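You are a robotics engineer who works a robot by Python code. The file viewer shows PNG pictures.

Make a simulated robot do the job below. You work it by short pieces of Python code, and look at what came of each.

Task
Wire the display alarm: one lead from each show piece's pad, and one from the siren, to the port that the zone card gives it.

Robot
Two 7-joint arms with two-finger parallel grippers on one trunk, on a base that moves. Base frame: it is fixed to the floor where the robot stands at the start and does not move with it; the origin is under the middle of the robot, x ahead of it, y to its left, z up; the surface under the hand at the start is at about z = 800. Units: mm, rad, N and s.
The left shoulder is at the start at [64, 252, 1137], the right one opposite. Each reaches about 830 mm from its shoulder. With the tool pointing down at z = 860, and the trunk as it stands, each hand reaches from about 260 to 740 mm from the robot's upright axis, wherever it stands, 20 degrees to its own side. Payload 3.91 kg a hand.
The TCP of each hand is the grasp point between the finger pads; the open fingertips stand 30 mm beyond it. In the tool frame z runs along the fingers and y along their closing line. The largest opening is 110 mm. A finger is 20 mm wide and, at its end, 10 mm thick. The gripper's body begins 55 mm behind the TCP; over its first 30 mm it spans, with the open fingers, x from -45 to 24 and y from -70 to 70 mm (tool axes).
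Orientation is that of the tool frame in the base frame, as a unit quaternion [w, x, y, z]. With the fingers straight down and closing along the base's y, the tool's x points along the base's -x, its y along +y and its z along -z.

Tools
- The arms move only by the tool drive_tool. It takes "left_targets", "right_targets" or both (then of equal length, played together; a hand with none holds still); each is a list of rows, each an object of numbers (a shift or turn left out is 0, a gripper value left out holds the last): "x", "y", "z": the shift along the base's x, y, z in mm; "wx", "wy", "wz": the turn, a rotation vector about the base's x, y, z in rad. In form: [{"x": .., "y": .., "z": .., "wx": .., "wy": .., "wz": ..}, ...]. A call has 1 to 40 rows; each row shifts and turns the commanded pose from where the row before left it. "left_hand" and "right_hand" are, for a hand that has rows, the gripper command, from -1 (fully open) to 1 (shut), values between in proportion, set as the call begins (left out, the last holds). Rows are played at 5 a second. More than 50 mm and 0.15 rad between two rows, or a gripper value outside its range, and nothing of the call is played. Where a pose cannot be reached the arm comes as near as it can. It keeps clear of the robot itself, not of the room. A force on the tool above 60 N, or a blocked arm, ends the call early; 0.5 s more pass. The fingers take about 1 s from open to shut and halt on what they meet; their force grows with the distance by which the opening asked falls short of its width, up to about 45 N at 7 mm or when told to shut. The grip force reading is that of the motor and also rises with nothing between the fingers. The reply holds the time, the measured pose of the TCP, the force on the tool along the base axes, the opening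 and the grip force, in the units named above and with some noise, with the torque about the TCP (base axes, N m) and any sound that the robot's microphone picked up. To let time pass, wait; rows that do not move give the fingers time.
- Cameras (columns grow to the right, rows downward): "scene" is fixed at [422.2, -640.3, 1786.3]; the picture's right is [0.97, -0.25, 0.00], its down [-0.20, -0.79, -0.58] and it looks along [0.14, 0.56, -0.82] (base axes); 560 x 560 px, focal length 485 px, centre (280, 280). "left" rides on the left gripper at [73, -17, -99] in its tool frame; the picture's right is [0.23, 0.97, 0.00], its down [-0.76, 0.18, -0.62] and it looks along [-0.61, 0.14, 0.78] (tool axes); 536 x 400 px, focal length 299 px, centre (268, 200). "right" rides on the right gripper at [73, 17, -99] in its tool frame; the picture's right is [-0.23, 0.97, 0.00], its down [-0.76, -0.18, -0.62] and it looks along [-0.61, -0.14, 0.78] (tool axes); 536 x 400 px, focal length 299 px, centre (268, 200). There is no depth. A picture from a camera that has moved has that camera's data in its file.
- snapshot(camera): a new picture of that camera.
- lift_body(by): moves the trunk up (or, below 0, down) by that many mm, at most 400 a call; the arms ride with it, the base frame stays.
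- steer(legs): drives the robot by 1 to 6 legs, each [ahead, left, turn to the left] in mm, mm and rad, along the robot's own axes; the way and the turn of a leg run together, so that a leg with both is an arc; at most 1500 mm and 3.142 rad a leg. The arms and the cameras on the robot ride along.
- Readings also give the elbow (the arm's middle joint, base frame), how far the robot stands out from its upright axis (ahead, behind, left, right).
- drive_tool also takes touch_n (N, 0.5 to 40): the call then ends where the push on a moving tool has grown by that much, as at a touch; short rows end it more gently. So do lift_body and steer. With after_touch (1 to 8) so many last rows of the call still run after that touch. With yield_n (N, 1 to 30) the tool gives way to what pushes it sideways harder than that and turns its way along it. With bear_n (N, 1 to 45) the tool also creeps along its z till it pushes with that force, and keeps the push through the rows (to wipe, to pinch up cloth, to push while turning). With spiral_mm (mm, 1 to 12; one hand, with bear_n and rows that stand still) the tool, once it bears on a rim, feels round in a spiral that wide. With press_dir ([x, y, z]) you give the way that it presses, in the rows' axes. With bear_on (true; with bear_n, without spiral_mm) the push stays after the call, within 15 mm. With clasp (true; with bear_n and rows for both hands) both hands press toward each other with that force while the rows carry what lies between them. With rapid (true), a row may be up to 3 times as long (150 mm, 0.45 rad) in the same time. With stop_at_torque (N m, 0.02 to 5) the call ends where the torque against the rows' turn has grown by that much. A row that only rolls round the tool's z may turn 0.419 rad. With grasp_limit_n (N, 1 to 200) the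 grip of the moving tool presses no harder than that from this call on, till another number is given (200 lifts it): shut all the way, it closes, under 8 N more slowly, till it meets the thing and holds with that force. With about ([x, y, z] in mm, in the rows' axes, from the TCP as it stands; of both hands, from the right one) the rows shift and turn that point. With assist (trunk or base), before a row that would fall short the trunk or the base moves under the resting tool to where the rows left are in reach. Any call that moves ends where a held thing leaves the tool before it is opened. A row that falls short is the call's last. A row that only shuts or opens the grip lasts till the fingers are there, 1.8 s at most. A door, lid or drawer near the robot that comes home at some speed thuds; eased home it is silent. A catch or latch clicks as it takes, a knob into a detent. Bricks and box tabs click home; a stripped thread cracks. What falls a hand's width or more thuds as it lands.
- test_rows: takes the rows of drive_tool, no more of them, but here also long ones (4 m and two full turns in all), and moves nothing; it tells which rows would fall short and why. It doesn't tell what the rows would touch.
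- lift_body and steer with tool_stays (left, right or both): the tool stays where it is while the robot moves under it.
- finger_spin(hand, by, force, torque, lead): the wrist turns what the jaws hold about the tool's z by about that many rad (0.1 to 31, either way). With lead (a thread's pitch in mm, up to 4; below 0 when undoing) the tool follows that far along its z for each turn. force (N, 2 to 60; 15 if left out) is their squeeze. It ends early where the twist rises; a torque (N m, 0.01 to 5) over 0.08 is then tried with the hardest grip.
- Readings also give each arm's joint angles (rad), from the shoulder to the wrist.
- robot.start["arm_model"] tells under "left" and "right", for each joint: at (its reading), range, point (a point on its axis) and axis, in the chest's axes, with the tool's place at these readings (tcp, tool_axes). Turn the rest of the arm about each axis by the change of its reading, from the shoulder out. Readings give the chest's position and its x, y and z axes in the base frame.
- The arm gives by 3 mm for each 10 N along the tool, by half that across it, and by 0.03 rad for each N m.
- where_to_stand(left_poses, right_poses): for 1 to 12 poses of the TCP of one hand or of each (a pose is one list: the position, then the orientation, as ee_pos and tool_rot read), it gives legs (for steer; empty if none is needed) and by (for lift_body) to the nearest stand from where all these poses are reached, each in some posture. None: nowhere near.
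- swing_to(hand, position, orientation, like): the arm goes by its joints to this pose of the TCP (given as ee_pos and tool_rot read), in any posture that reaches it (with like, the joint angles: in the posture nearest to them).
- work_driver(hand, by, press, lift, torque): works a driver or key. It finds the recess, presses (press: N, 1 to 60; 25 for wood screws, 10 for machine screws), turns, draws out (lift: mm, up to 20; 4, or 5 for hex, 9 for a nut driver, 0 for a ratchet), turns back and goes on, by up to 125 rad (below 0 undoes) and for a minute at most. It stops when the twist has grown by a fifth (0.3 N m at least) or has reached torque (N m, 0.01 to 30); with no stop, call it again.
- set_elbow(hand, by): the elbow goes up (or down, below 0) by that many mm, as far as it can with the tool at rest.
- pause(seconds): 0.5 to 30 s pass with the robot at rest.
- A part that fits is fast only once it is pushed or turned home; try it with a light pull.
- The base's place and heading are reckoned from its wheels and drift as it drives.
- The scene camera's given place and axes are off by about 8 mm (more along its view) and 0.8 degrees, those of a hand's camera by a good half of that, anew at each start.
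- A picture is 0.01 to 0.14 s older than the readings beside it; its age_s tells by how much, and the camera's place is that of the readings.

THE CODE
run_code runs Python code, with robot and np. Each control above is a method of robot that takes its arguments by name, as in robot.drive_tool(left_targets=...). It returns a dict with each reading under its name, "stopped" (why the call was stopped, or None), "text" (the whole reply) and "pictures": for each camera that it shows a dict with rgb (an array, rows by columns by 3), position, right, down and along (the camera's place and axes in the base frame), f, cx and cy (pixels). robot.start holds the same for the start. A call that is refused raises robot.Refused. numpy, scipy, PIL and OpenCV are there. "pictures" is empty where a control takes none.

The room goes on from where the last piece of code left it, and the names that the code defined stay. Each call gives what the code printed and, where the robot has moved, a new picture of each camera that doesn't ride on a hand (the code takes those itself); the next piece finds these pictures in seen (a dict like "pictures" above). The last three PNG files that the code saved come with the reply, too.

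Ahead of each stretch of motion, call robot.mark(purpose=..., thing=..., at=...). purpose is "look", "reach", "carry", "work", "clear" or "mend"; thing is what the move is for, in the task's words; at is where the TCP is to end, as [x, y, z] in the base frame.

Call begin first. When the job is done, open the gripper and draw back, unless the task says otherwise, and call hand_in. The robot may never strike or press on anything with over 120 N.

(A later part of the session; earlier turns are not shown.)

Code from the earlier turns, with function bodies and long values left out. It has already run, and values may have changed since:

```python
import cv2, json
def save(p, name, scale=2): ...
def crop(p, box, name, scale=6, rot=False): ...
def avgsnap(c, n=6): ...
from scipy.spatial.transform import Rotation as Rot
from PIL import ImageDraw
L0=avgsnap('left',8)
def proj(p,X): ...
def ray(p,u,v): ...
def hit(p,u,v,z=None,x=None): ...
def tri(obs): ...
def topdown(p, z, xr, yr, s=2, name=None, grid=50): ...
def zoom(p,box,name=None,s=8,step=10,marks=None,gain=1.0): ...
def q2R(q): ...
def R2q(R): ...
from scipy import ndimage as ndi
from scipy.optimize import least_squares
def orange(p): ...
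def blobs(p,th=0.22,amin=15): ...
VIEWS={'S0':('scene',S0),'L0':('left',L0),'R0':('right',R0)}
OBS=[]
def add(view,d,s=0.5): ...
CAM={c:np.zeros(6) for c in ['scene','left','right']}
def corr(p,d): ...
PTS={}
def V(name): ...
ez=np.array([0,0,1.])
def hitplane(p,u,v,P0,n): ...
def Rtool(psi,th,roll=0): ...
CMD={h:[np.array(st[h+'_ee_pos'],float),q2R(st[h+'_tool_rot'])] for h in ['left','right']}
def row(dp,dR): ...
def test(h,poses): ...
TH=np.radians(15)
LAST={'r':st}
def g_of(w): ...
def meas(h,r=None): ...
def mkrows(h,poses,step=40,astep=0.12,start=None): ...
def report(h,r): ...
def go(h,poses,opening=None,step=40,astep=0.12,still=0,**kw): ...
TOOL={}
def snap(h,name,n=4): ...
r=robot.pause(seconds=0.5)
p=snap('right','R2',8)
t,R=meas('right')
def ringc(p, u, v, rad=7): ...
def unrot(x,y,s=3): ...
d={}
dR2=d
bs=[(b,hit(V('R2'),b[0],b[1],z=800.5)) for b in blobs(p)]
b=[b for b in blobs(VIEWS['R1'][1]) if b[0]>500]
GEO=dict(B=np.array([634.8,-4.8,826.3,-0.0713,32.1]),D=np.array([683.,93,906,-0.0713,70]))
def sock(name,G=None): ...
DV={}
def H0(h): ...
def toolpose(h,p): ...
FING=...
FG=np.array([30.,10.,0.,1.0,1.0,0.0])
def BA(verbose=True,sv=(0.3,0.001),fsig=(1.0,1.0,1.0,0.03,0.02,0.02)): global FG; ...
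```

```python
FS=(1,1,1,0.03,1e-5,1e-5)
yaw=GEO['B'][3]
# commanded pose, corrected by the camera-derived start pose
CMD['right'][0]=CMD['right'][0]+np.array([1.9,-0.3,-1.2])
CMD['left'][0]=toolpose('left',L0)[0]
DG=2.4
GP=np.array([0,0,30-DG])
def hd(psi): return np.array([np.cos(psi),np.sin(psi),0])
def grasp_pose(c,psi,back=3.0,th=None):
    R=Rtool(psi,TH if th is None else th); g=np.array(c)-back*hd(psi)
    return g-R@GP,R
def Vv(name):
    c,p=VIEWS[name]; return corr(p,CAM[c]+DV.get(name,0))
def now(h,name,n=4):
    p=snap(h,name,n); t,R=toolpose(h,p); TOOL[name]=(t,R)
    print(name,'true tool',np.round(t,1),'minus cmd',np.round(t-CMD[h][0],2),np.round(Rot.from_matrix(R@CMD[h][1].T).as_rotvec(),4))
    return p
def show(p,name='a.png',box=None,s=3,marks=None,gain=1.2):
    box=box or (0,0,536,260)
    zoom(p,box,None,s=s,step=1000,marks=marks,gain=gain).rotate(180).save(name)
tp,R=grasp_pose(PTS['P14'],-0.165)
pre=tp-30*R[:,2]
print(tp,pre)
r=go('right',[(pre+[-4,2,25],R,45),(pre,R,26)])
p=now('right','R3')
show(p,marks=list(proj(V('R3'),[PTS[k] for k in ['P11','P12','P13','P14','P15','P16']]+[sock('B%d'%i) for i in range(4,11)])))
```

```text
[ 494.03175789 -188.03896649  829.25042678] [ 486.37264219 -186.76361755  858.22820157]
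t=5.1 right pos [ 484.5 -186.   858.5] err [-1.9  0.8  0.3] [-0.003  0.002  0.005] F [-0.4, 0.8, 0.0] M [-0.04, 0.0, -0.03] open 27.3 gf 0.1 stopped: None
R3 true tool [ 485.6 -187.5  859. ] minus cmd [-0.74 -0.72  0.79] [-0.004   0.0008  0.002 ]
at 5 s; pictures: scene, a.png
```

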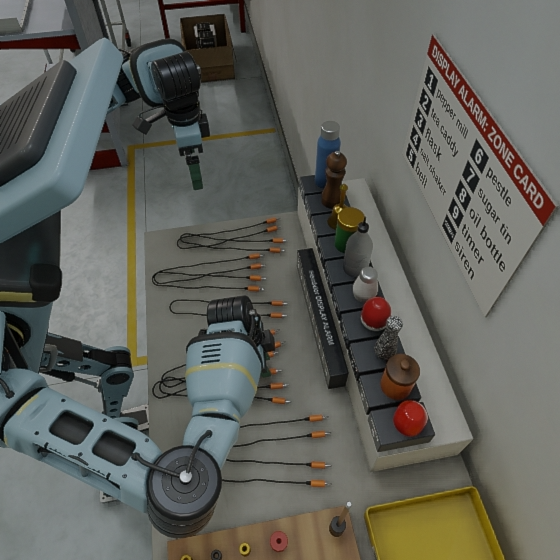

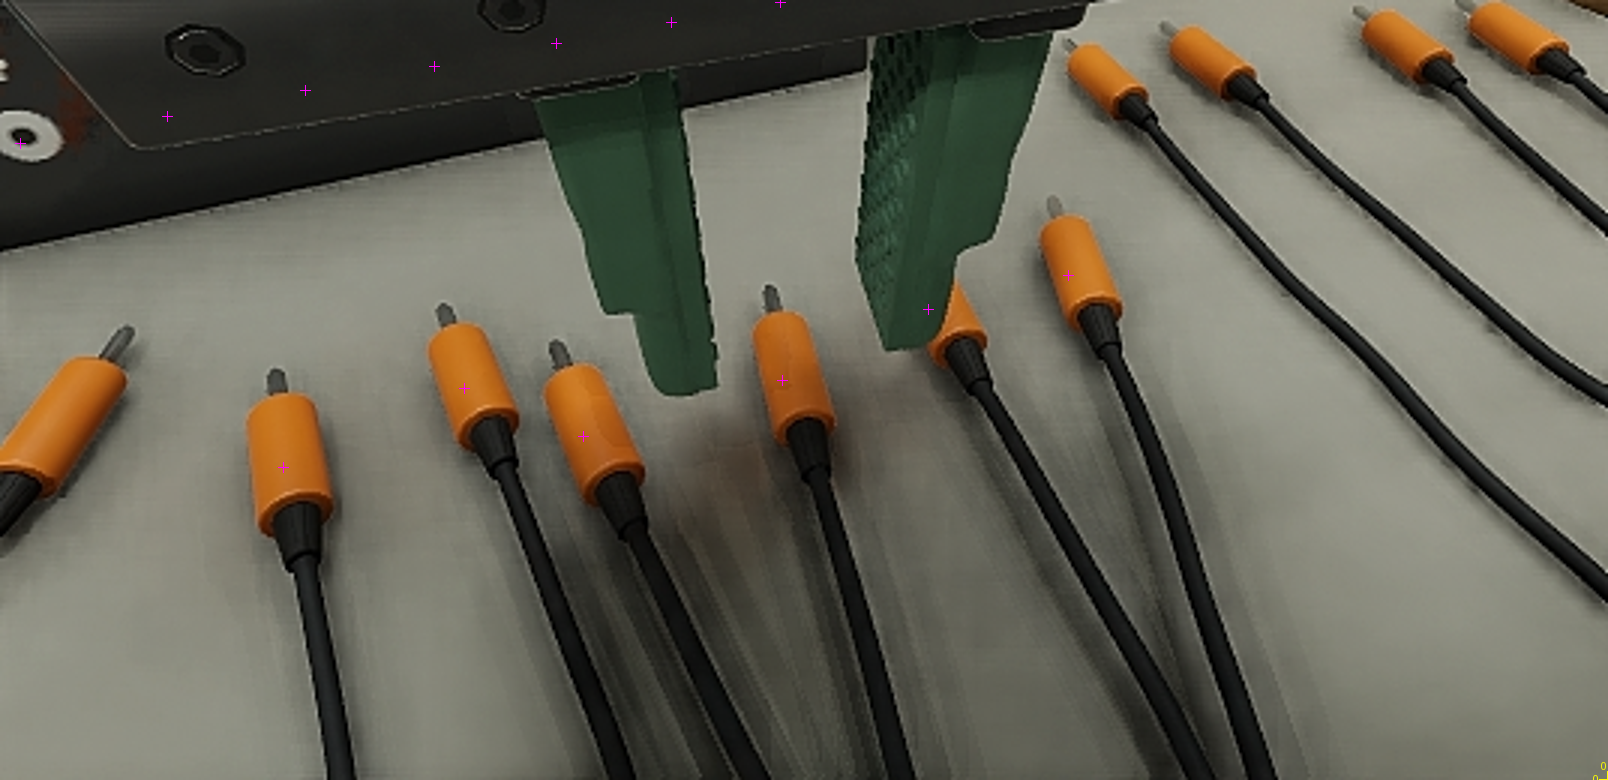

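```python
PL=dict(r=5.5,L=26.,pin=14.)
ANG=np.linspace(0,2*np.pi,32,endpoint=False)
def ringpts(c,a,r):
    e1=np.cross(a,[0.01,0.02,1.]); e1/=np.linalg.norm(e1); e2=np.cross(a,e1)
    return c+r*(np.outer(np.cos(ANG),e1)+np.outer(np.sin(ANG),e2))
from scipy.spatial import ConvexHull
def sdf_hull(uv,G):
    H=ConvexHull(uv).equations
    return (G@H[:,:2].T+H[:,2]).max(-1)
def plug_render(q,c,a,G,r=None,L=None):
    r=r or PL['r']; L=L or PL['L']
    body=np.vstack([ringpts(c+a*s*(L/2-0.8),a,r) for s in(-1,1)]+[ringpts(c+a*s*L/2,a,r-0.8) for s in(-1,1)])
    cone=np.vstack([ringpts(c-a*L/2,a,3.8),ringpts(c-a*(L/2+11),a,2.4)])
    sb=sdf_hull(proj(q,body),G); sc=sdf_hull(proj(q,cone),G)
    sm=lambda d:1/(1+np.exp(np.clip(d/0.4,-30,30)))
    return sm(sb)*(1-sm(sc)),sb
def soft_orange(rgb):
    a=rgb.astype(float); r,g,b=a[...,0],a[...,1],a[...,2]
    return np.clip(((r-b)/(r+g+b+15)-0.08)/0.30,0,1)*np.clip(((r-g)/(r+g+10)-0.03)/0.08,0,1)
def green(rgb):
    a=rgb.astype(float); r,g,b=a[...,0],a[...,1],a[...,2]
    return (g>r*1.22+3)&(g>b*1.05)
def fit_plug(q,c0,psi0,free_size=False,z=None,dbg=None):
    c=np.array(c0,float); psi=psi0
    if z is not None: c[2]=z
    O=soft_orange(q['rgb']); Gm=ndi.binary_dilation(green(q['rgb']),iterations=2)
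    vs,us=np.mgrid[0:O.shape[0],0:O.shape[1]]
    x=np.array([c[0],c[1],psi]+([PL['r'],PL['L']] if free_size else []))
    for it,margin in enumerate([9,5,3]):
        cc=np.array([x[0],x[1],c[2]]); uv=proj(q,cc)
        box=(abs(us-uv[0])<70)&(abs(vs-uv[1])<70)
        G=np.stack([us[box]+.5,vs[box]+.5],1); _,sb=plug_render(q,cc,hd(x[2]),G)
        keep=(sb<margin)&~Gm[box]; G=G[keep]; o=O[box][keep]
        def f(x):
            m,_=plug_render(q,np.array([x[0],x[1],c[2]]),hd(x[2]),G,*(x[3:5] if free_size else ()))
            return m-o
        s=least_squares(f,x,x_scale=[1,1,.05]+([1,1] if free_size else []),diff_step=None,loss='soft_l1',f_scale=0.5); x=s.x
    return np.array([x[0],x[1],c[2]]),x[2],np.sqrt((s.fun**2).mean()),x[3:]
HEAD=dict(P1=.05,P2=.1,P3=-.25,P4=-.3,P5=-.07,P6=-.07,P7=-.3,P8=-.33,P9=-.3,P10=-.3,P11=.14,P12=.14,P13=.1,P14=-.165,P15=-.15,P16=-.35,P17=-.12,P18=-.12,P19=-.28,P20=-.28)
for v in ['R2','R3']:
    for k in ['P11','P12','P13','P14','P16','P17','P18']:
        c,psi,e,ex=fit_plug(V(v),PTS[k],HEAD[k],free_size=True)
        print(v,k,np.round(c,1),round(psi,3),round(e,3),np.round(ex,2),np.round(c-PTS[k],1))
p2=robot.snapshot(camera='right')['pictures']['right']; print(p2['position'],VIEWS['R3'][1]['position'],p2['age_s'])
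print(fit_plug(corr(p2,CAM['right']),PTS['P14'],-.165))
```

```text
R2 P11 [521.9 -97.  802.6] 0.155 0.116 [ 5.94 27.61] [-1.3 -0.4  0. ]
R2 P12 [ 527.1 -130.6  802.5] 0.157 0.109 [ 5.94 27.65] [-1.9 -0.6  0. ]
R2 P13 [ 505.4 -150.7  802.5] 0.11 0.114 [ 5.91 27.51] [-1.4 -0.5  0. ]
R2 P14 [ 502.6 -189.8  802.6] -0.174 0.112 [ 5.88 27.28] [-1.5 -0.1  0. ]
R2 P16 [ 504.3 -258.3  802.5] -0.377 0.114 [ 5.92 27.64] [-1.6  0.5  0. ]
R2 P17 [ 568.6 -313.9  802.5] -0.132 0.127 [ 5.9  28.17] [-2.3  0.4  0. ]
R2 P18 [ 563.7 -347.5  802.5] -0.143 0.121 [ 5.95 27.83] [-2.3  0.5  0. ]
R3 P11 [523.8 -97.5 802.6] 0.154 0.091 [ 5.97 27.67] [ 0.6 -0.9  0. ]
R3 P12 [ 529.  -131.6  802.5] 0.15 0.091 [ 5.97 27.68] [ 0.1 -1.6  0. ]
R3 P13 [ 506.9 -152.   802.5] 0.106 0.089 [ 5.96 27.89] [-0.  -1.7  0. ]
R3 P14 [ 503.7 -191.6  802.6] -0.177 0.083 [ 5.99 27.88] [-0.3 -1.9  0. ]
R3 P16 [ 505.5 -261.2  802.5] -0.371 0.104 [ 5.94 27.75] [-0.4 -2.4  0. ]
R3 P17 [ 570.7 -317.8  802.5] -0.142 0.106 [ 5.85 28.27] [-0.1 -3.6  0. ]
R3 P18 [ 565.8 -352.   802.5] -0.133 0.1 [ 5.89 27.8 ] [-0.1 -4.1  0. ]
[ 393.6 -154.8  935.7] [ 393.6 -154.8  935.7] 0.04
(array([ 503.18885331, -191.49932388,  802.59087398]), np.float64(-0.1704218234307075), np.float64(0.23267026179441394), array([], dtype=float64))
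at 5 s; pictures: none, as the robot has not moved
```

```python
PL=dict(r=6.0,L=28.,pin=14.)
def obs_plugs(v,ks,s=0.3,z=None):
    q=Vv(v); d={}
    for k in ks:
        c,psi,e,_=fit_plug(q,PTS[k],HEAD[k],z=z); d[k]=tuple(proj(q,c)); HEAD[k]=psi
        if e>0.2: print('bad',v,k,e)
    OBS[:]=[o for o in OBS if not(o[0]==v and o[1] in d)]
    add(v,d,s)
A=lambda *a:['P%d'%i for i in a]
obs_plugs('R0',A(3,4,5,6,10,11,12,13,14,15,16,17,18))
obs_plugs('L0',A(1,2,3,4,5,6,7,8,9,10,11))
obs_plugs('R1',A(5))
obs_plugs('R2',A(9,10,11,12,13,14,15,16,17,18,19,20))
obs_plugs('R3',A(11,12,13,14,16,17,18,19),s=0.4)
OBS[:]=[o if o[0]!='S0' else o[:4]+(1.0,) for o in OBS]
p=VIEWS['R3'][1]
zoom(p,(490,190,536,240),'a.png',s=14)
add('R3',dict(B4=(536-23/3,260-136/3)),0.7)
s=BA(fsig=FS,sv=(0.5,0.002)); print(PTS['P14'],HEAD['P14'])
```

```text
cost 27.5 n 313 zp 805.28 1.54 F [29.888  9.854  0.85   1.009  1.     0.   ] [0.928 0.149 0.443 0.012 0.    0.   ]
scene [-5.7  0.7  1.1] [ 0.0056 -0.0057  0.005 ] [4.7392 4.6664 3.4388 0.0039 0.0041 0.0038]
left [-5.  -1.6 -8.5] [ 0.0034 -0.0014  0.0014] [0.5419 0.7858 1.6448 0.0033 0.0028 0.0019]
right [-1.8  1.7 -9. ] [-0.0063 -0.0029 -0.0046] [0.305  0.7073 1.5817 0.0024 0.0018 0.0015]
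B [628.1427  -9.7625 831.851   -0.0687  31.9799] [1.438 0.627 1.521 0.002 0.086]
D [674.2081  79.6949 915.743   -0.0685  68.9434] [1.595 0.842 1.479 0.002 0.203]
L0 [-0.25 -0.13  0.23] [ 0.0007 -0.0006  0.0005]
R0 [-0.22  0.03  0.02] [ 0.0003 -0.0005 -0.0016]
R1 [-0.08  0.22  0.05] [-0.0014 -0.0008  0.0013]
R2 [-0.06  0.39 -0.76] [-0.0011 -0.0004  0.0006]
R3 [ 0.57 -0.47  0.27] [ 0.0011  0.002  -0.0005]
[ 501.05342579 -189.66196568  805.28925481] -0.17772252846907613
at 5 s; pictures: a.png
```

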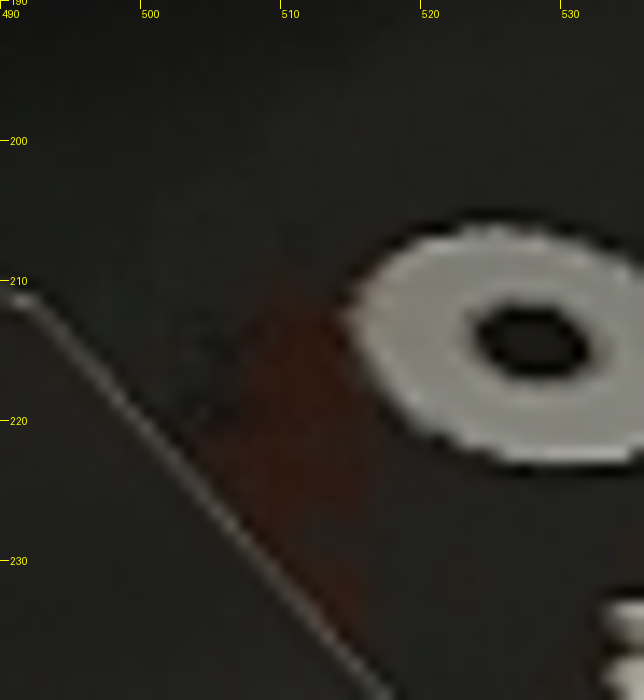

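```python
DG=3.0; GP=np.array([0,0,30-DG]); yaw=GEO['B'][3]
c,psi,e,_=fit_plug(V('R3'),PTS['P14'],HEAD['P14']); print(c,psi,e)
tp,R=grasp_pose(c,psi,back=3.5)
t0,Rr=TOOL['R3']
off=CMD['right'][0]-t0
r=go('right',[(tp+off+[0,0,2.5],R)],step=14)
r=go('right',[(tp+off+[0,0,-3.5],R)],step=0.6,touch_n=2.0)
print(r['text'][:300])
p=now('right','R4'); print('planned',tp)
print(fit_plug(V('R4'),c,psi))
show(p,box=(150,40,400,260),s=5)
```

```text
[ 501.34868187 -190.83456708  805.28925481] -0.17853380943429414 0.08727088386892301
t=5.9 right pos [ 490.8 -184.7  832.9] err [-1.   3.5 -0.2] [-0.003  0.002  0.004] F [0.1, 0.3, -0.6] M [0.0, 0.01, 0.0] open 27.3 gf 0.0 stopped: None
t=7.8 right pos [ 489.7 -187.4  831.2] err [-2.1  0.8  4.1] [-0.003  0.002  0.002] F [0.1, 0.2, -0.2] M [0.0, 0.01, -0.03] open 27.3 gf 0.1 stopped: stopped in row 7 (right hand): the force on the tool changed by as much as was asked; the commanded pose now lies on the row's line, as far along as the tool got
t: 7.8
left_ee_pos: [429.8, 196.6, 1097.1]
left_tool_rot: [0.0, -0.001, 1.0, 0.001]
left_ft_force: [0.4, -0.2, 0.2]
left_moment: [0.0, -0.01, 0.0]
left_opening: 110.2
left_grip_force: 0.1
left_joint angles: [2.03, 0.733, -1.087, 1.99, 1.775, -2.007, 1.304]
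left_elbow: [324.5, 456.9, 1148.7]
right_ee
R4 true tool [ 492.1 -188.3  831. ] minus cmd [ 2.4  -0.86 -0.19] [ 0.0007 -0.002  -0.0013]
planned [ 491.0272749  -188.97201561  831.36925212]
(array([ 501.19781082, -189.48584877,  805.28925481]), np.float64(-0.17181615434088232), np.float64(0.16973891968298704), array([], dtype=float64))
at 8 s; pictures: scene, a.png
```

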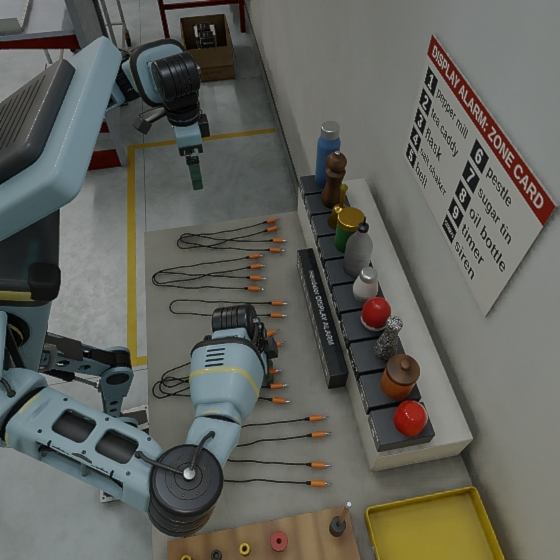

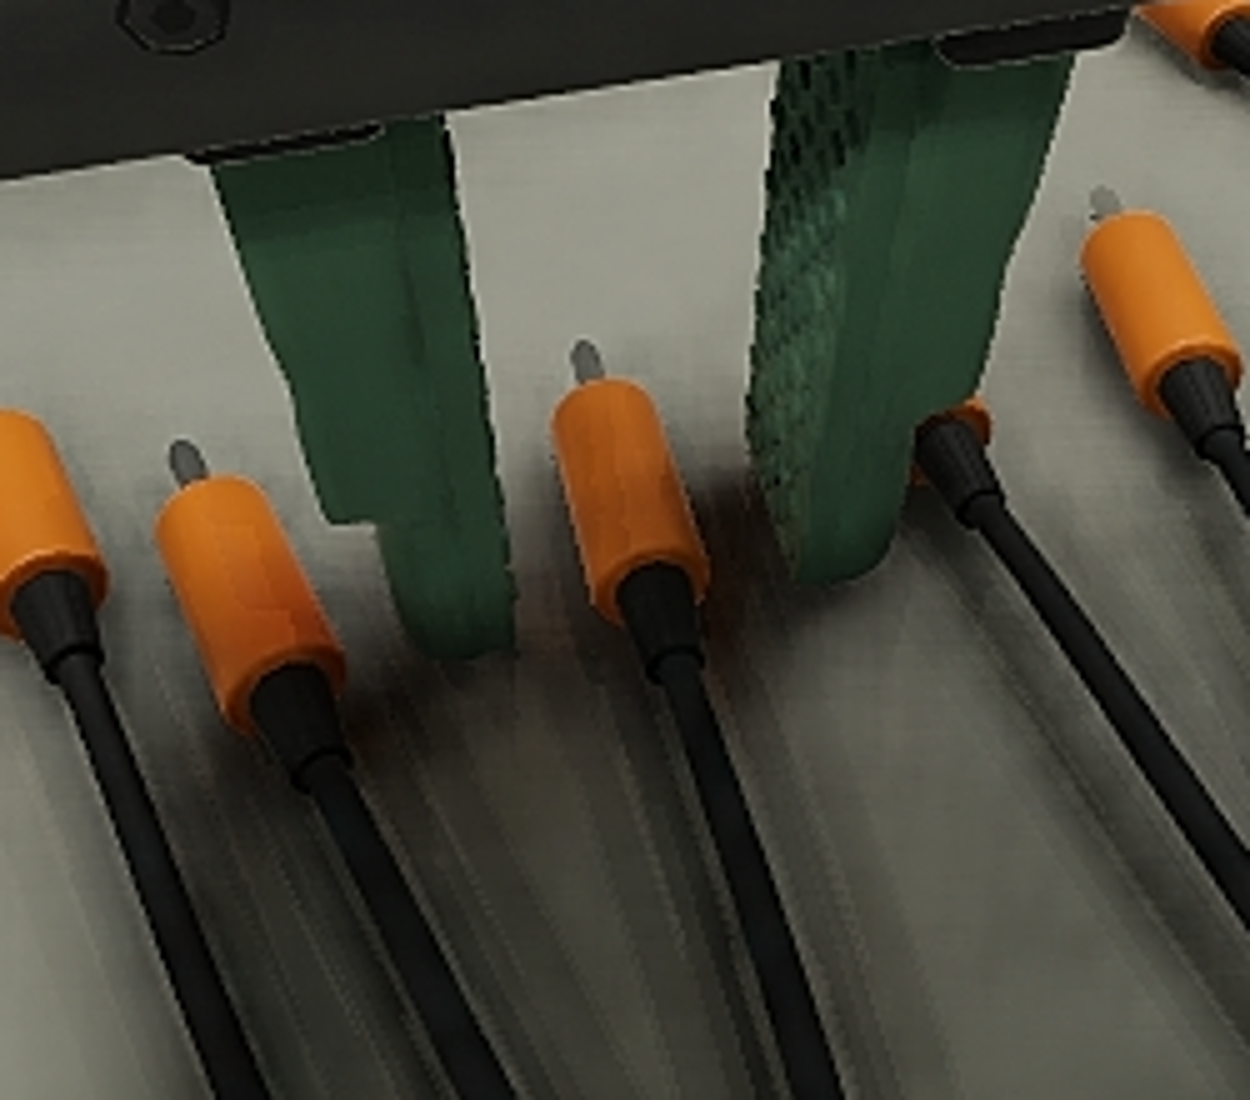

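```python
CMD['right']=[np.array([491.8,-188.2,831.0]),R]
def go(h,poses,opening=None,step=40,astep=0.12,still=0,**kw):
    p0=CMD[h][0].copy()
    rows,end=mkrows(h,poses,step,astep)
    rows+= [dict(x=0.0)]*still
    a={h+'_targets':rows}
    if opening is not None: a[h+'_hand']=g_of(opening)
    m0=meas(h)[0]
    r=robot.drive_tool(**a,**kw); LAST['r']=r
    CMD[h]=list(end)
    if r['stopped']:
        import re
        m=re.search(r'row (\d+)',r['stopped']); k=int(m.group(1)) if m else len(rows)
        D=np.array([[w.get('x',0),w.get('y',0),w.get('z',0)] for w in rows]); 
        Rk=CMD0R=None
        pk=p0+D[:k].sum(0); d=D[k-1]/max(1e-9,np.linalg.norm(D[k-1]))
        est=p0+(meas(h,r)[0]-m0)
        CMD[h][0]=pk+d*((est-pk)@d)
        W=Rot.identity()
        for w in rows[k:]: W=Rot.from_rotvec([w.get('wx',0),w.get('wy',0),w.get('wz',0)])*W
        CMD[h][1]=W.as_matrix().T@end[1]
    report(h,r)
    extra=[l for l in r['text'].split('\n') if not any(l.startswith(s) for s in ('t:','left_','right_','left joints','right joints','trunk','robot x','stands','chest'))]
    if extra: print('   >>',extra)
    return r
r=go('right',[(CMD['right'][0]+[0,0,0.3],R)],opening=0,still=2)
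p=now('right','R5')
show(p,box=(200,90,340,230),s=8)
```

```text
t=8.7 right pos [ 489.6 -187.3  831.2] err [-2.2  0.9 -0.1] [-0.003  0.002  0.004] F [0.4, -0.3, 0.5] M [0.0, 0.0, 0.02] open 10.4 gf 44.7 stopped: None
R5 true tool [ 492.1 -188.2  831. ] minus cmd [ 0.29 -0.04 -0.31] [-0.002   0.0005  0.0013]
at 9 s; pictures: scene, a.png
```

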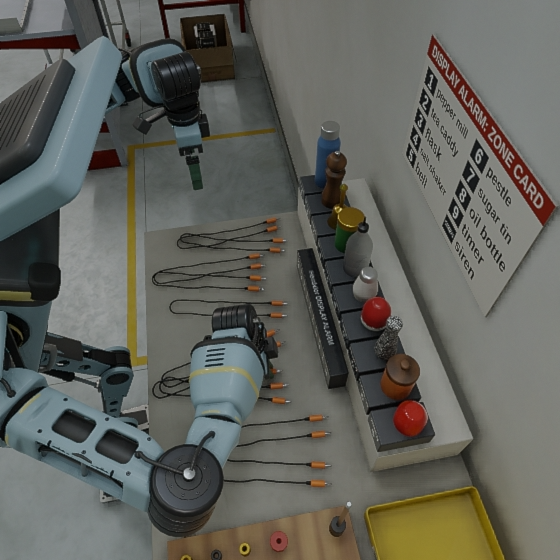

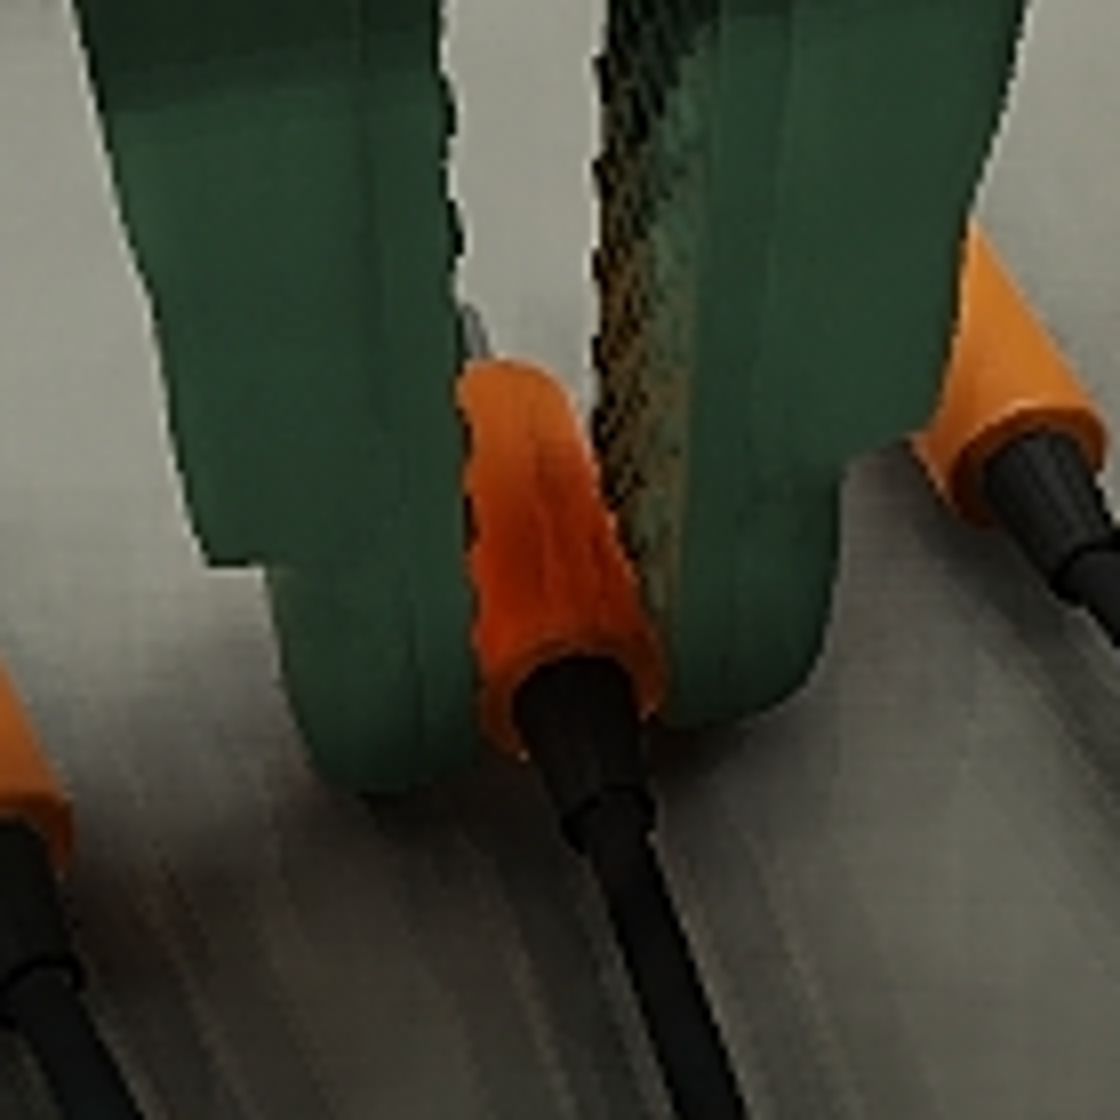

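```python
def camtool(h,p):
    q=corr(H0(h),CAM[h]); q['rgb']=p['rgb']; return q
def finger_mask(q,w,G,side,grow=0.0):
    y0=side*(w/2+0.4-grow); 
    a=np.array([[x,y,z] for x in(-10-grow,10+grow) for y in(y0,side*(w/2+10.5+grow)) for z in(-50,30+grow)])
    b=np.array([[x,y,z] for x in(-11-grow,11+grow) for y in(y0,side*(w/2+17+grow)) for z in(-50,8+grow)])
    return np.minimum(sdf_hull(proj(q,a),G),sdf_hull(proj(q,b),G))<0
def axis_t(pitch,yw): 
    t=TH+pitch
    return np.array([-np.cos(t)*np.cos(yw),np.sin(yw),np.sin(t)*np.cos(yw)])
def fit_inhand(h,p,w=None,dbg='b.png',zsig=0.4,z0=0.0):
    q=camtool(h,p); w=w or LAST['r'][h+'_opening']
    a0=axis_t(0,0); up=np.array([-np.sin(TH),0,-np.cos(TH)]); ey=np.array([0,1.,0])
    rgb=p['rgb'].astype(float); r_,g_,b_=rgb[...,0],rgb[...,1],rgb[...,2]
    O=np.clip(((r_-b_)/(r_+g_+b_+15)-0.08)/0.30,0,1)*np.clip(((r_-g_)/(r_+g_+10)-0.08)/0.14,0,1)
    vs,us=np.mgrid[90:230,200:340]; G=np.stack([us.ravel()+.5,vs.ravel()+.5],1); o=O[90:230,200:340].ravel()
    near=1 if h=='right' else -1
    ok=~finger_mask(q,w,G,near,0.7)
    x=np.array([3.5,0,z0,0,0])
    def pose(x): return GP+a0*x[0]+ey*x[1]+up*x[2],axis_t(x[3],x[4])
    for margin in (8,4,3):
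        _,sb=plug_render(q,*pose(x),G); k=ok&(sb<margin); Gk,ok_=G[k],o[k]
        def f(x):
            m,_=plug_render(q,*pose(x),Gk)
            return np.concatenate([(m-ok_)*0.7,[x[1]/0.6,(x[2]-z0)/zsig,x[3]/0.04,x[4]/0.01]])
        s=least_squares(f,x,x_scale=[1,1,1,.05,.05]); x=s.x
    c,a=pose(x); tip=c+a*(PL['L']/2+PL['pin'])
    print('in hand: ahead %.2f y %.2f up %.2f pitch %.3f yaw %.3f rms %.3f'%(*x,np.sqrt((s.fun**2).mean())),'tip',np.round(tip,2))
    if dbg:
        mk=np.vstack([proj(q,ringpts(c+a*14,a,5.5))[::2],proj(q,ringpts(c-a*14,a,5.5))[::2],proj(q,ringpts(tip-a*1.8,a,1.8))[::4],proj(q,[tip])])
        u,v=proj(q,GP); 
        im=zoom(p,(int(u)-45,int(v)-45,int(u)+45,int(v)+55),None,s=8,step=1000,gain=1.3); d=ImageDraw.Draw(im)
        for m in mk:
            X,Y=(m[0]-int(u)+45)*8,(m[1]-int(v)+45)*8; d.ellipse([X-1.5,Y-1.5,X+1.5,Y+1.5],fill=(0,255,255))
        im.rotate(180).save(dbg)
    return tip,a,x
tip,a,xh=fit_inhand('right',VIEWS['R5'][1])
n_in=hd(yaw); t_l=np.array([-np.sin(yaw),np.cos(yaw),0])
def ins_pose(name,tip,gap,pitch=0.0,yw=0.0):
    R=Rtool(yaw-yw,TH-pitch)
    return sock(name)-gap*n_in-R@tip,R
pi_,Ri=ins_pose('B8',tip,8)
print(pi_)
robot.mark(purpose='carry',thing='lead for the oil bottle to port 8',at=list(np.round(pi_+22*n_in,0)))
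p0,R0_=CMD['right']
r=go('right',[(p0+[6,0,16],R0_,20),((p0+pi_)/2+[0,0,16],Ri,40),(pi_-14*n_in,Ri,35),(pi_,Ri,20)])
p=now('right','R6')
show(p,marks=list(proj(V('R6'),[sock('B%d'%i) for i in range(4,11)])),s=3)
```

```text
in hand: ahead 2.86 y -0.28 up 0.01 pitch 0.016 yaw -0.002 rms 0.137 tip [-29.69  -0.34  35.41]
[ 571.45908121 -165.80155485  858.36776932]
t=10.0 right pos [ 571.  -164.5  859.9] err [-0.5  1.3  1.5] [-0.003  0.003  0.004] F [0.2, -0.2, -0.4] M [0.01, 0.01, 0.0] open 10.4 gf 45.2 stopped: None
R6 true tool [ 570.7 -164.4  858. ] minus cmd [-0.76  1.4  -0.35] [-0.0039  0.0005  0.0037]
at 10 s; pictures: scene, b.png, a.png
```

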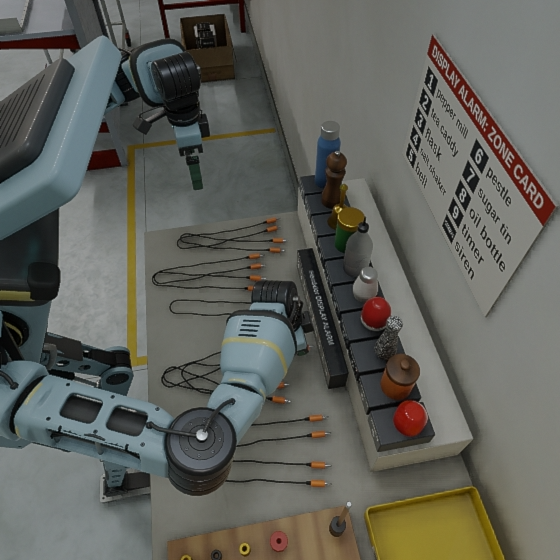

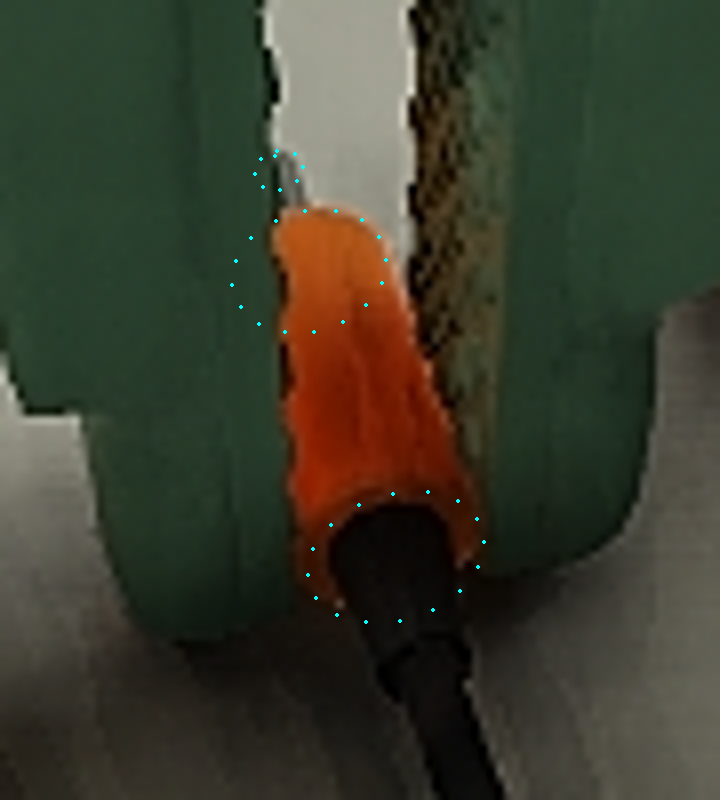

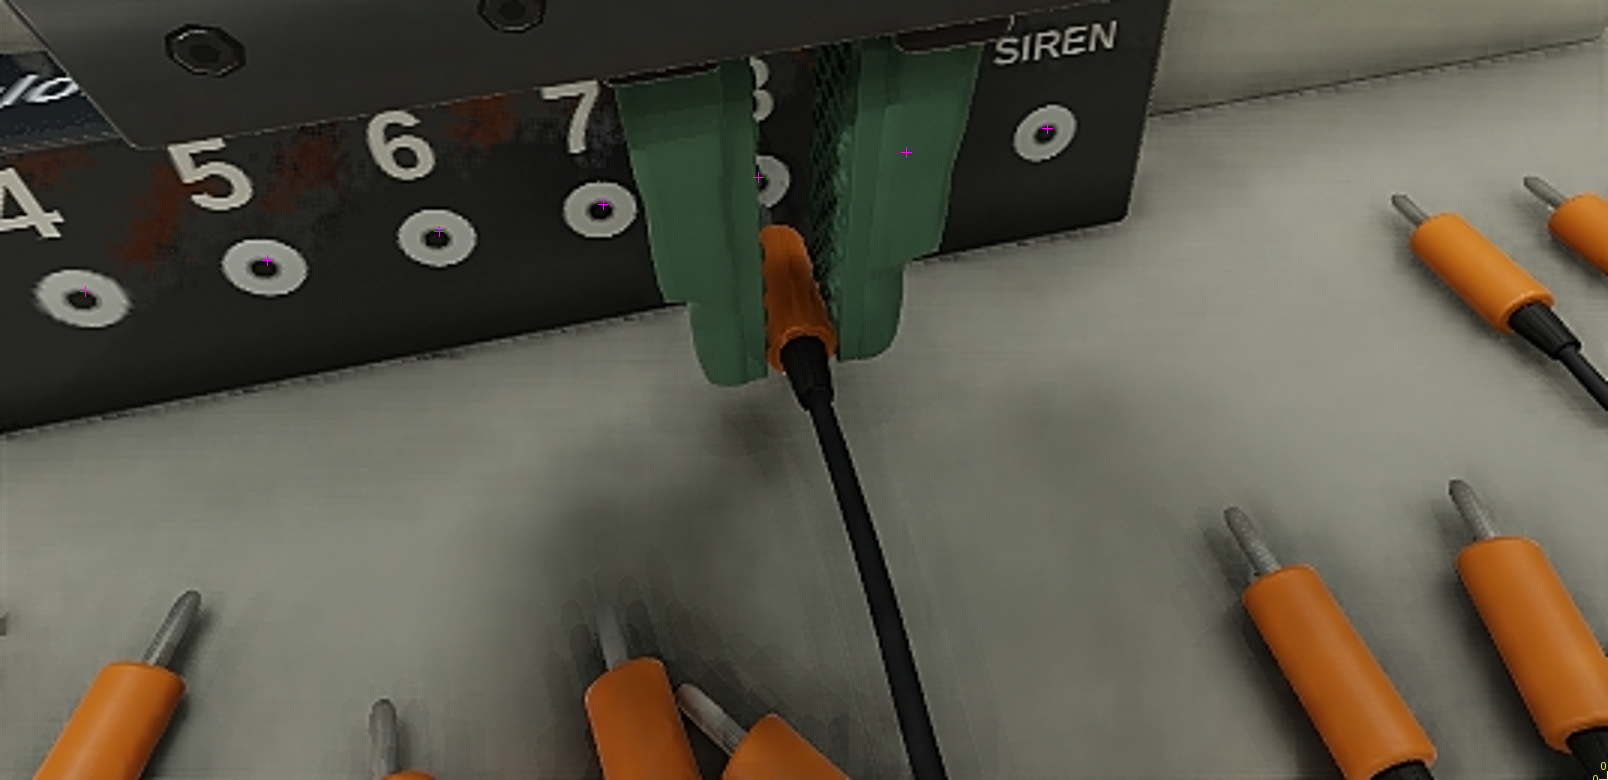

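```python
BODY={'right':np.array([[0,279],[68,275],[490,210],[536,262],[536,400],[0,400]]),'left':np.array([[0,240],[15,240],[17,215],[85,210],[536,278],[536,400],[0,400]])}
BODY['right']=np.array([[0,340],[62,273],[490,209],[536,258],[536,400],[0,400]])
BODY['left']=np.array([[0,330],[72,226],[497,285],[536,335],[536,400],[0,400]])
def occl(h,p,w,held=None):
    q=camtool(h,p); vs,us=np.mgrid[0:400,0:536]; G=np.stack([us.ravel()+.5,vs.ravel()+.5],1)
    m=(finger_mask(q,w,G,1,0.8)|finger_mask(q,w,G,-1,0.8)).reshape(400,536)
    m|=ndi.binary_dilation(green(p['rgb']),iterations=1)&ndi.binary_dilation(m,iterations=14)
    b=np.zeros((400,536),np.uint8); cv2.fillPoly(b,[BODY[h].astype(np.int32)],1); m|=b>0
    m|=ndi.binary_dilation(ndi.binary_opening(soft_orange(p['rgb'])*(p['rgb'][...,0]>90)>0.6,iterations=2),iterations=2)
    if held is not None:
        tip,a=held
        m|=(sdf_hull(proj(q,np.vstack([ringpts(tip,a,2.2),ringpts(tip-a*14,a,2.4)])),G)<0.5).reshape(400,536)
    return m
RING=dict(Ro=7.5,Ri=2.7)
def fit_ring(q,name,occ,free=False,d0=(0,0)):
    C=sock(name); g=q['rgb'].astype(float).mean(2)
    uv=proj(q,C+d0[0]*t_l+d0[1]*ez)
    if not(0<uv[0]<536 and 0<uv[1]<400): return None
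    vs,us=np.mgrid[max(0,int(uv[1])-30):min(400,int(uv[1])+30),max(0,int(uv[0])-35):min(536,int(uv[0])+35)]
    D=q['along']+((us+.5-268)/299)[...,None]*q['right']+((vs+.5-200)/299)[...,None]*q['down']
    X=q['position']+D*(((C-q['position'])@n_in)/(D@n_in))[...,None]-C
    Y,Z=X@t_l,X[...,2]; I=g[vs,us]; ok=~occ[vs,us]
    px=np.linalg.norm(C-q['position'])/299
    x=np.array([d0[0],d0[1]]+([RING['Ro'],RING['Ri']] if free else []),float)
    for lim,bl in ((11.5,1.0),(10,0.45*px),(9.5,0.45*px)):
        k=ok&(np.hypot(Y-x[0],Z-x[1])<lim)
        if k.sum()<30: return None
        y,z,i=Y[k],Z[k],I[k]; lo,hi=np.percentile(i,10),np.percentile(i,90)
        if hi-lo<25: return None
        i=np.clip((i-lo)/(hi-lo),0,1)
        def f(x):
            rr=np.hypot(y-x[0],z-x[1]); Ro,Ri=(x[2],x[3]) if free else (RING['Ro'],RING['Ri'])
            return 1/(1+np.exp(np.clip((rr-Ro)/bl,-30,30)))/(1+np.exp(np.clip((Ri-rr)/bl,-30,30)))-i
        s=least_squares(f,x,loss='soft_l1',f_scale=0.3); x=s.x
    vis=(ok&(np.hypot(Y-x[0],Z-x[1])<8)).sum()/max(1,np.pi*64/abs(np.gradient(Y,axis=1)*np.gradient(Z,axis=0)-np.gradient(Y,axis=0)*np.gradient(Z,axis=1)).mean())
    return x,np.sqrt((s.fun**2).mean()),vis,proj(q,C+x[0]*t_l+x[1]*ez)
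p=VIEWS['R6'][1]
tip,a,xh=fit_inhand('right',p,dbg='b.png')
occ=occl('right',p,10.4,(tip,a))
for i in range(4,11):
    o=fit_ring(V('R6'),'B%d'%i,occ,free=True)
    if o: print(i,np.round(o[0],2),np.round(o[1:3],2))
im=p['rgb'].copy(); im[occ]=im[occ]//2+np.array([0,0,100],np.uint8); show(dict(rgb=im),s=2,box=(0,0,536,400))
```

```text
in hand: ahead 3.91 y 0.02 up -0.06 pitch -0.029 yaw -0.001 rms 0.120 tip [-31.    -0.    34.54]
4 [ 1.18 -1.67  7.1   2.53] [0.1  1.01]
5 [ 1.01 -1.61  7.08  2.52] [0.12 1.  ]
6 [ 0.89 -1.56  7.1   2.5 ] [0.11 1.01]
7 [ 0.92 -1.49  7.08  2.51] [0.11 0.74]
8 [ 0.58 -1.34  7.02  2.55] [0.11 0.29]
10 [ 0.46 -1.24  7.09  2.54] [0.12 1.01]
at 10 s; pictures: b.png, a.png
```

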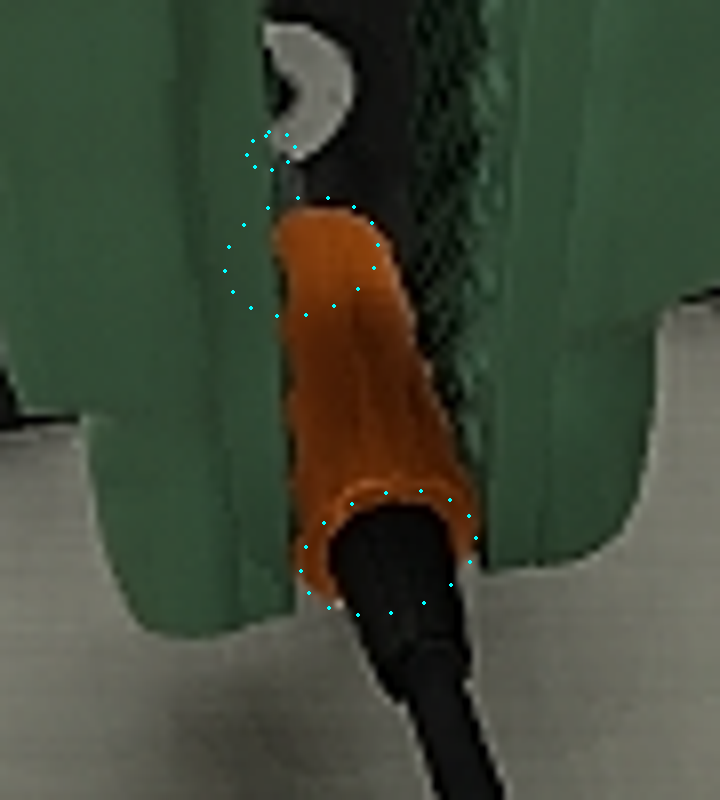

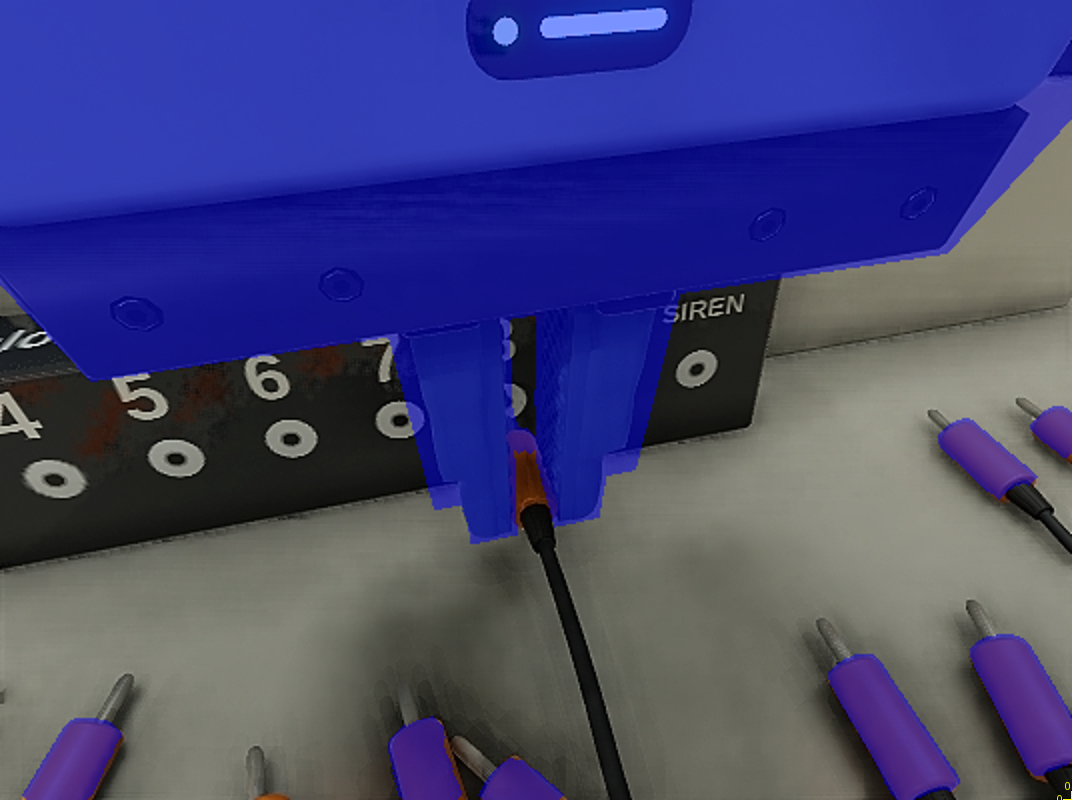

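```python
RING=dict(Ro=7.05,Ri=2.5)
def lin_orange(rgb):
    a=rgb.astype(float); ch=np.clip(a[...,0]-a[...,1]*0.75-a[...,2]*0.25-3,0,None)
    mx=ndi.maximum_filter(ndi.gaussian_filter(ch,0.6),size=5)
    return np.clip((ch/np.maximum(mx,18)-0.1)/0.8,0,1)
def fit_inhand(h,p,w=None,dbg='b.png',zsig=0.3,z0=0.0,psig=0.03):
    q=camtool(h,p); w=w or LAST['r'][h+'_opening']
    a0=axis_t(0,0); up=np.array([-np.sin(TH),0,-np.cos(TH)]); ey=np.array([0,1.,0])
    O=lin_orange(p['rgb'])
    vs,us=np.mgrid[90:230,200:340]; G=np.stack([us.ravel()+.5,vs.ravel()+.5],1); o=O[90:230,200:340].ravel()
    near=1 if h=='right' else -1
    ok=~finger_mask(q,w,G,near,0.9)
    x=np.array([3.5,0,z0,0,0])
    def pose(x): return GP+a0*x[0]+ey*x[1]+up*x[2],axis_t(x[3],x[4])
    for margin in (8,4,3):
        _,sb=plug_render(q,*pose(x),G); k=ok&(sb<margin); Gk,ok_=G[k],o[k]
        def f(x):
            m,_=plug_render(q,*pose(x),Gk)
            return np.concatenate([(m-ok_)*0.7,[x[1]/0.6,(x[2]-z0)/zsig,x[3]/psig,x[4]/0.01]])
        s=least_squares(f,x,x_scale=[1,1,1,.05,.05]); x=s.x
    c,a=pose(x); tip=c+a*(PL['L']/2+PL['pin'])
    print('in hand: ahead %.2f y %.2f up %.2f pitch %.3f yaw %.3f rms %.3f'%(*x,np.sqrt((s.fun**2).mean())),'tip',np.round(tip,2),'px',np.round(proj(q,tip),1))
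    if dbg:
        mk=np.vstack([proj(q,ringpts(c+a*14,a,5.5))[::2],proj(q,ringpts(c-a*14,a,5.5))[::2],proj(q,ringpts(tip-a*1.8,a,1.8))[::4],proj(q,[tip])])
        u,v=proj(q,GP); 
        im=zoom(p,(int(u)-45,int(v)-45,int(u)+45,int(v)+55),None,s=6,step=1000,gain=1.3); d=ImageDraw.Draw(im)
        for m in mk:
            X,Y=(m[0]-int(u)+45)*6,(m[1]-int(v)+45)*6; d.ellipse([X-1,Y-1,X+1,Y+1],fill=(0,255,255))
        im.rotate(180).save(dbg)
    return tip,a,x
t5=fit_inhand('right',VIEWS['R5'][1],dbg='a.png'); t6=fit_inhand('right',VIEWS['R6'][1])
def obs_rings(v,names,held=None,minvis=0.2):
    h,p=VIEWS[v]; occ=occl(h,p,LAST['r'][h+'_opening'],held); d={}; out={}
    for n in names:
        o=fit_ring(V(v),n,occ)
        if o and o[1]<0.17 and o[2]>minvis and np.abs(o[0]).max()<5:
            out[n]=o; OBS.append((v,n,o[3][0],o[3][1],0.2 if o[2]>0.7 else 0.5))
    print('rings',{n:(np.round(o[0],2).tolist(),round(float(o[2]),2)) for n,o in out.items()})
    return out
obs_rings('R6',['B%d'%i for i in range(1,11)],t5[:2])
s=BA(fsig=FS,sv=(0.6,0.002))
def tip_err(v,name,tip):
    h,p=VIEWS[v]; q=Vv(v); H=corr(H0(h),CAM[h])
    Rq=np.stack([q['right'],q['down'],q['along']],1); Rh=np.stack([H['right'],H['down'],H['along']],1)
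    R=Rq@Rh.T; T=q['position']+R@(tip-H['position']); e=sock(name)-T
    return np.array([e@n_in,e@t_l,e[2]])
print(tip_err('R6','B8',t5[0]),tip_err('R6','B8',t6[0]))
```

```text
in hand: ahead 3.80 y 0.01 up -0.01 pitch 0.027 yaw -0.001 rms 0.074 tip [-30.51  -0.01  35.96] px [283.5 191.9]
in hand: ahead 3.89 y 0.15 up -0.03 pitch 0.017 yaw 0.001 rms 0.056 tip [-30.66   0.17  35.76] px [283.8 192.2]
rings {'B4': ([1.18, -1.67], 1.01), 'B5': ([1.01, -1.61], 1.0), 'B6': ([0.89, -1.56], 1.01), 'B7': ([0.94, -1.49], 0.74), 'B8': ([0.61, -1.34], 0.29), 'B10': ([0.46, -1.24], 1.01)}
cost 28.7 n 331 zp 804.23 1.49 F [29.869  9.808  0.833  1.004  1.     0.   ] [0.931 0.15  0.442 0.012 0.    0.   ]
scene [-5.5  0.9  1.2] [ 0.0055 -0.0057  0.0045] [4.7401 4.6659 3.3674 0.0039 0.0041 0.0037]
left [-5.1 -1.6 -7.9] [ 0.004  -0.0007  0.0014] [0.5352 0.7848 1.671  0.0033 0.0028 0.0019]
right [-1.9  1.7 -8.3] [-0.0053 -0.0022 -0.0046] [0.2873 0.7083 1.6127 0.0024 0.0017 0.0014]
B [628.5513  -9.3186 830.6768  -0.0681  32.0208] [1.367 0.566 1.422 0.002 0.077]
D [674.6477  80.2032 914.692   -0.068   69.0098] [1.536 0.779 1.422 0.002 0.189]
L0 [-0.22 -0.18  0.26] [ 0.0008 -0.0001  0.0004]
R0 [-0.27  0.05  0.03] [ 0.0002 -0.0004 -0.002 ]
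R1 [-0.11  0.31  0.06] [-0.0014 -0.0007  0.0012]
R2 [ 0.08  0.33 -0.79] [-0.0006 -0.0005  0.0002]
R3 [ 0.78 -0.92  0.24] [ 0.0014  0.0018 -0.001 ]
R6 [-0.33  0.5  -0.03] [-0.0007  0.0002  0.0013]
[ 8.11353062 -1.05806803 -1.0043623 ] [ 8.01483934 -1.23239779 -1.24130599]
at 10 s; pictures: a.png, b.png
```

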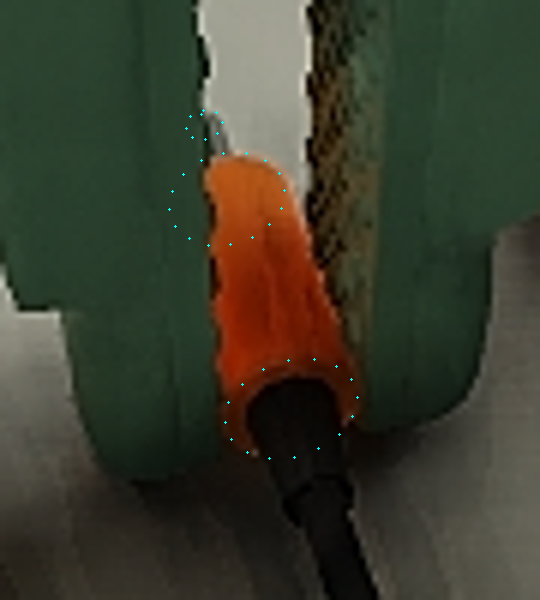

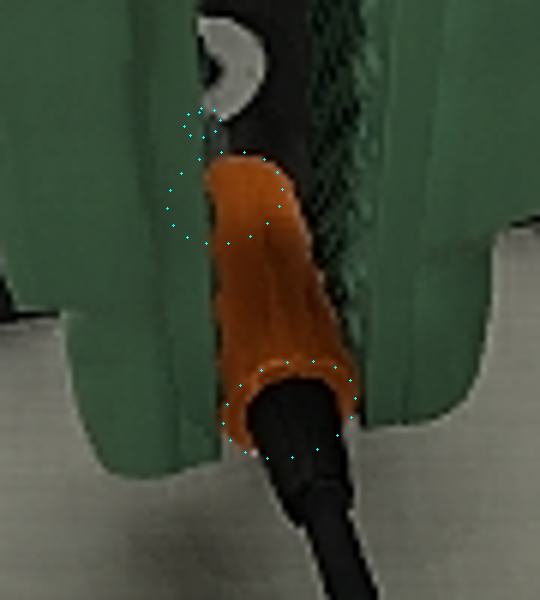

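```python
yaw=GEO['B'][3]; n_in=hd(yaw); t_l=np.array([-np.sin(yaw),np.cos(yaw),0])
p0,Rc=CMD['right']; base=p0-1.1*t_l-1.3*ez
robot.mark(purpose='work',thing='lead for the oil bottle into port 8',at=list(np.round(base+22*n_in,0)))
m0=meas('right')[0]
r=go('right',[(base+4*n_in,Rc,5),(base+23*n_in,Rc,2.0)],touch_n=6)
print('advance',(meas('right')[0]-m0)@n_in,(CMD['right'][0]-p0)@n_in)
p=now('right','R7'); print((TOOL['R7'][0]-TOOL['R6'][0])@n_in)
show(p,box=(170,90,400,260),s=6)
```

```text
t=12.6 right pos [ 588.6 -166.8  857.4] err [-0.5  1.3  0.3] [-0.001  0.001  0.002] F [0.1, 0.5, 0.4] M [0.02, 0.01, -0.01] open 10.4 gf 45.0 stopped: stopped in row 11 (right hand): the force on the tool changed by as much as was asked; the commanded pose now lies on the row's line, as far along as the tool got
   >> ["stopped in row 11 (right hand): the force on the tool changed by as much as was asked; the commanded pose now lies on the row's line, as far along as the tool got"]
advance 17.715721172380945 17.715721172380903
R7 true tool [ 589.3 -166.4  858.2] minus cmd [0.28 1.68 1.13] [-0.0017 -0.001   0.0007]
18.733767146561622
at 13 s; pictures: scene, a.png
```

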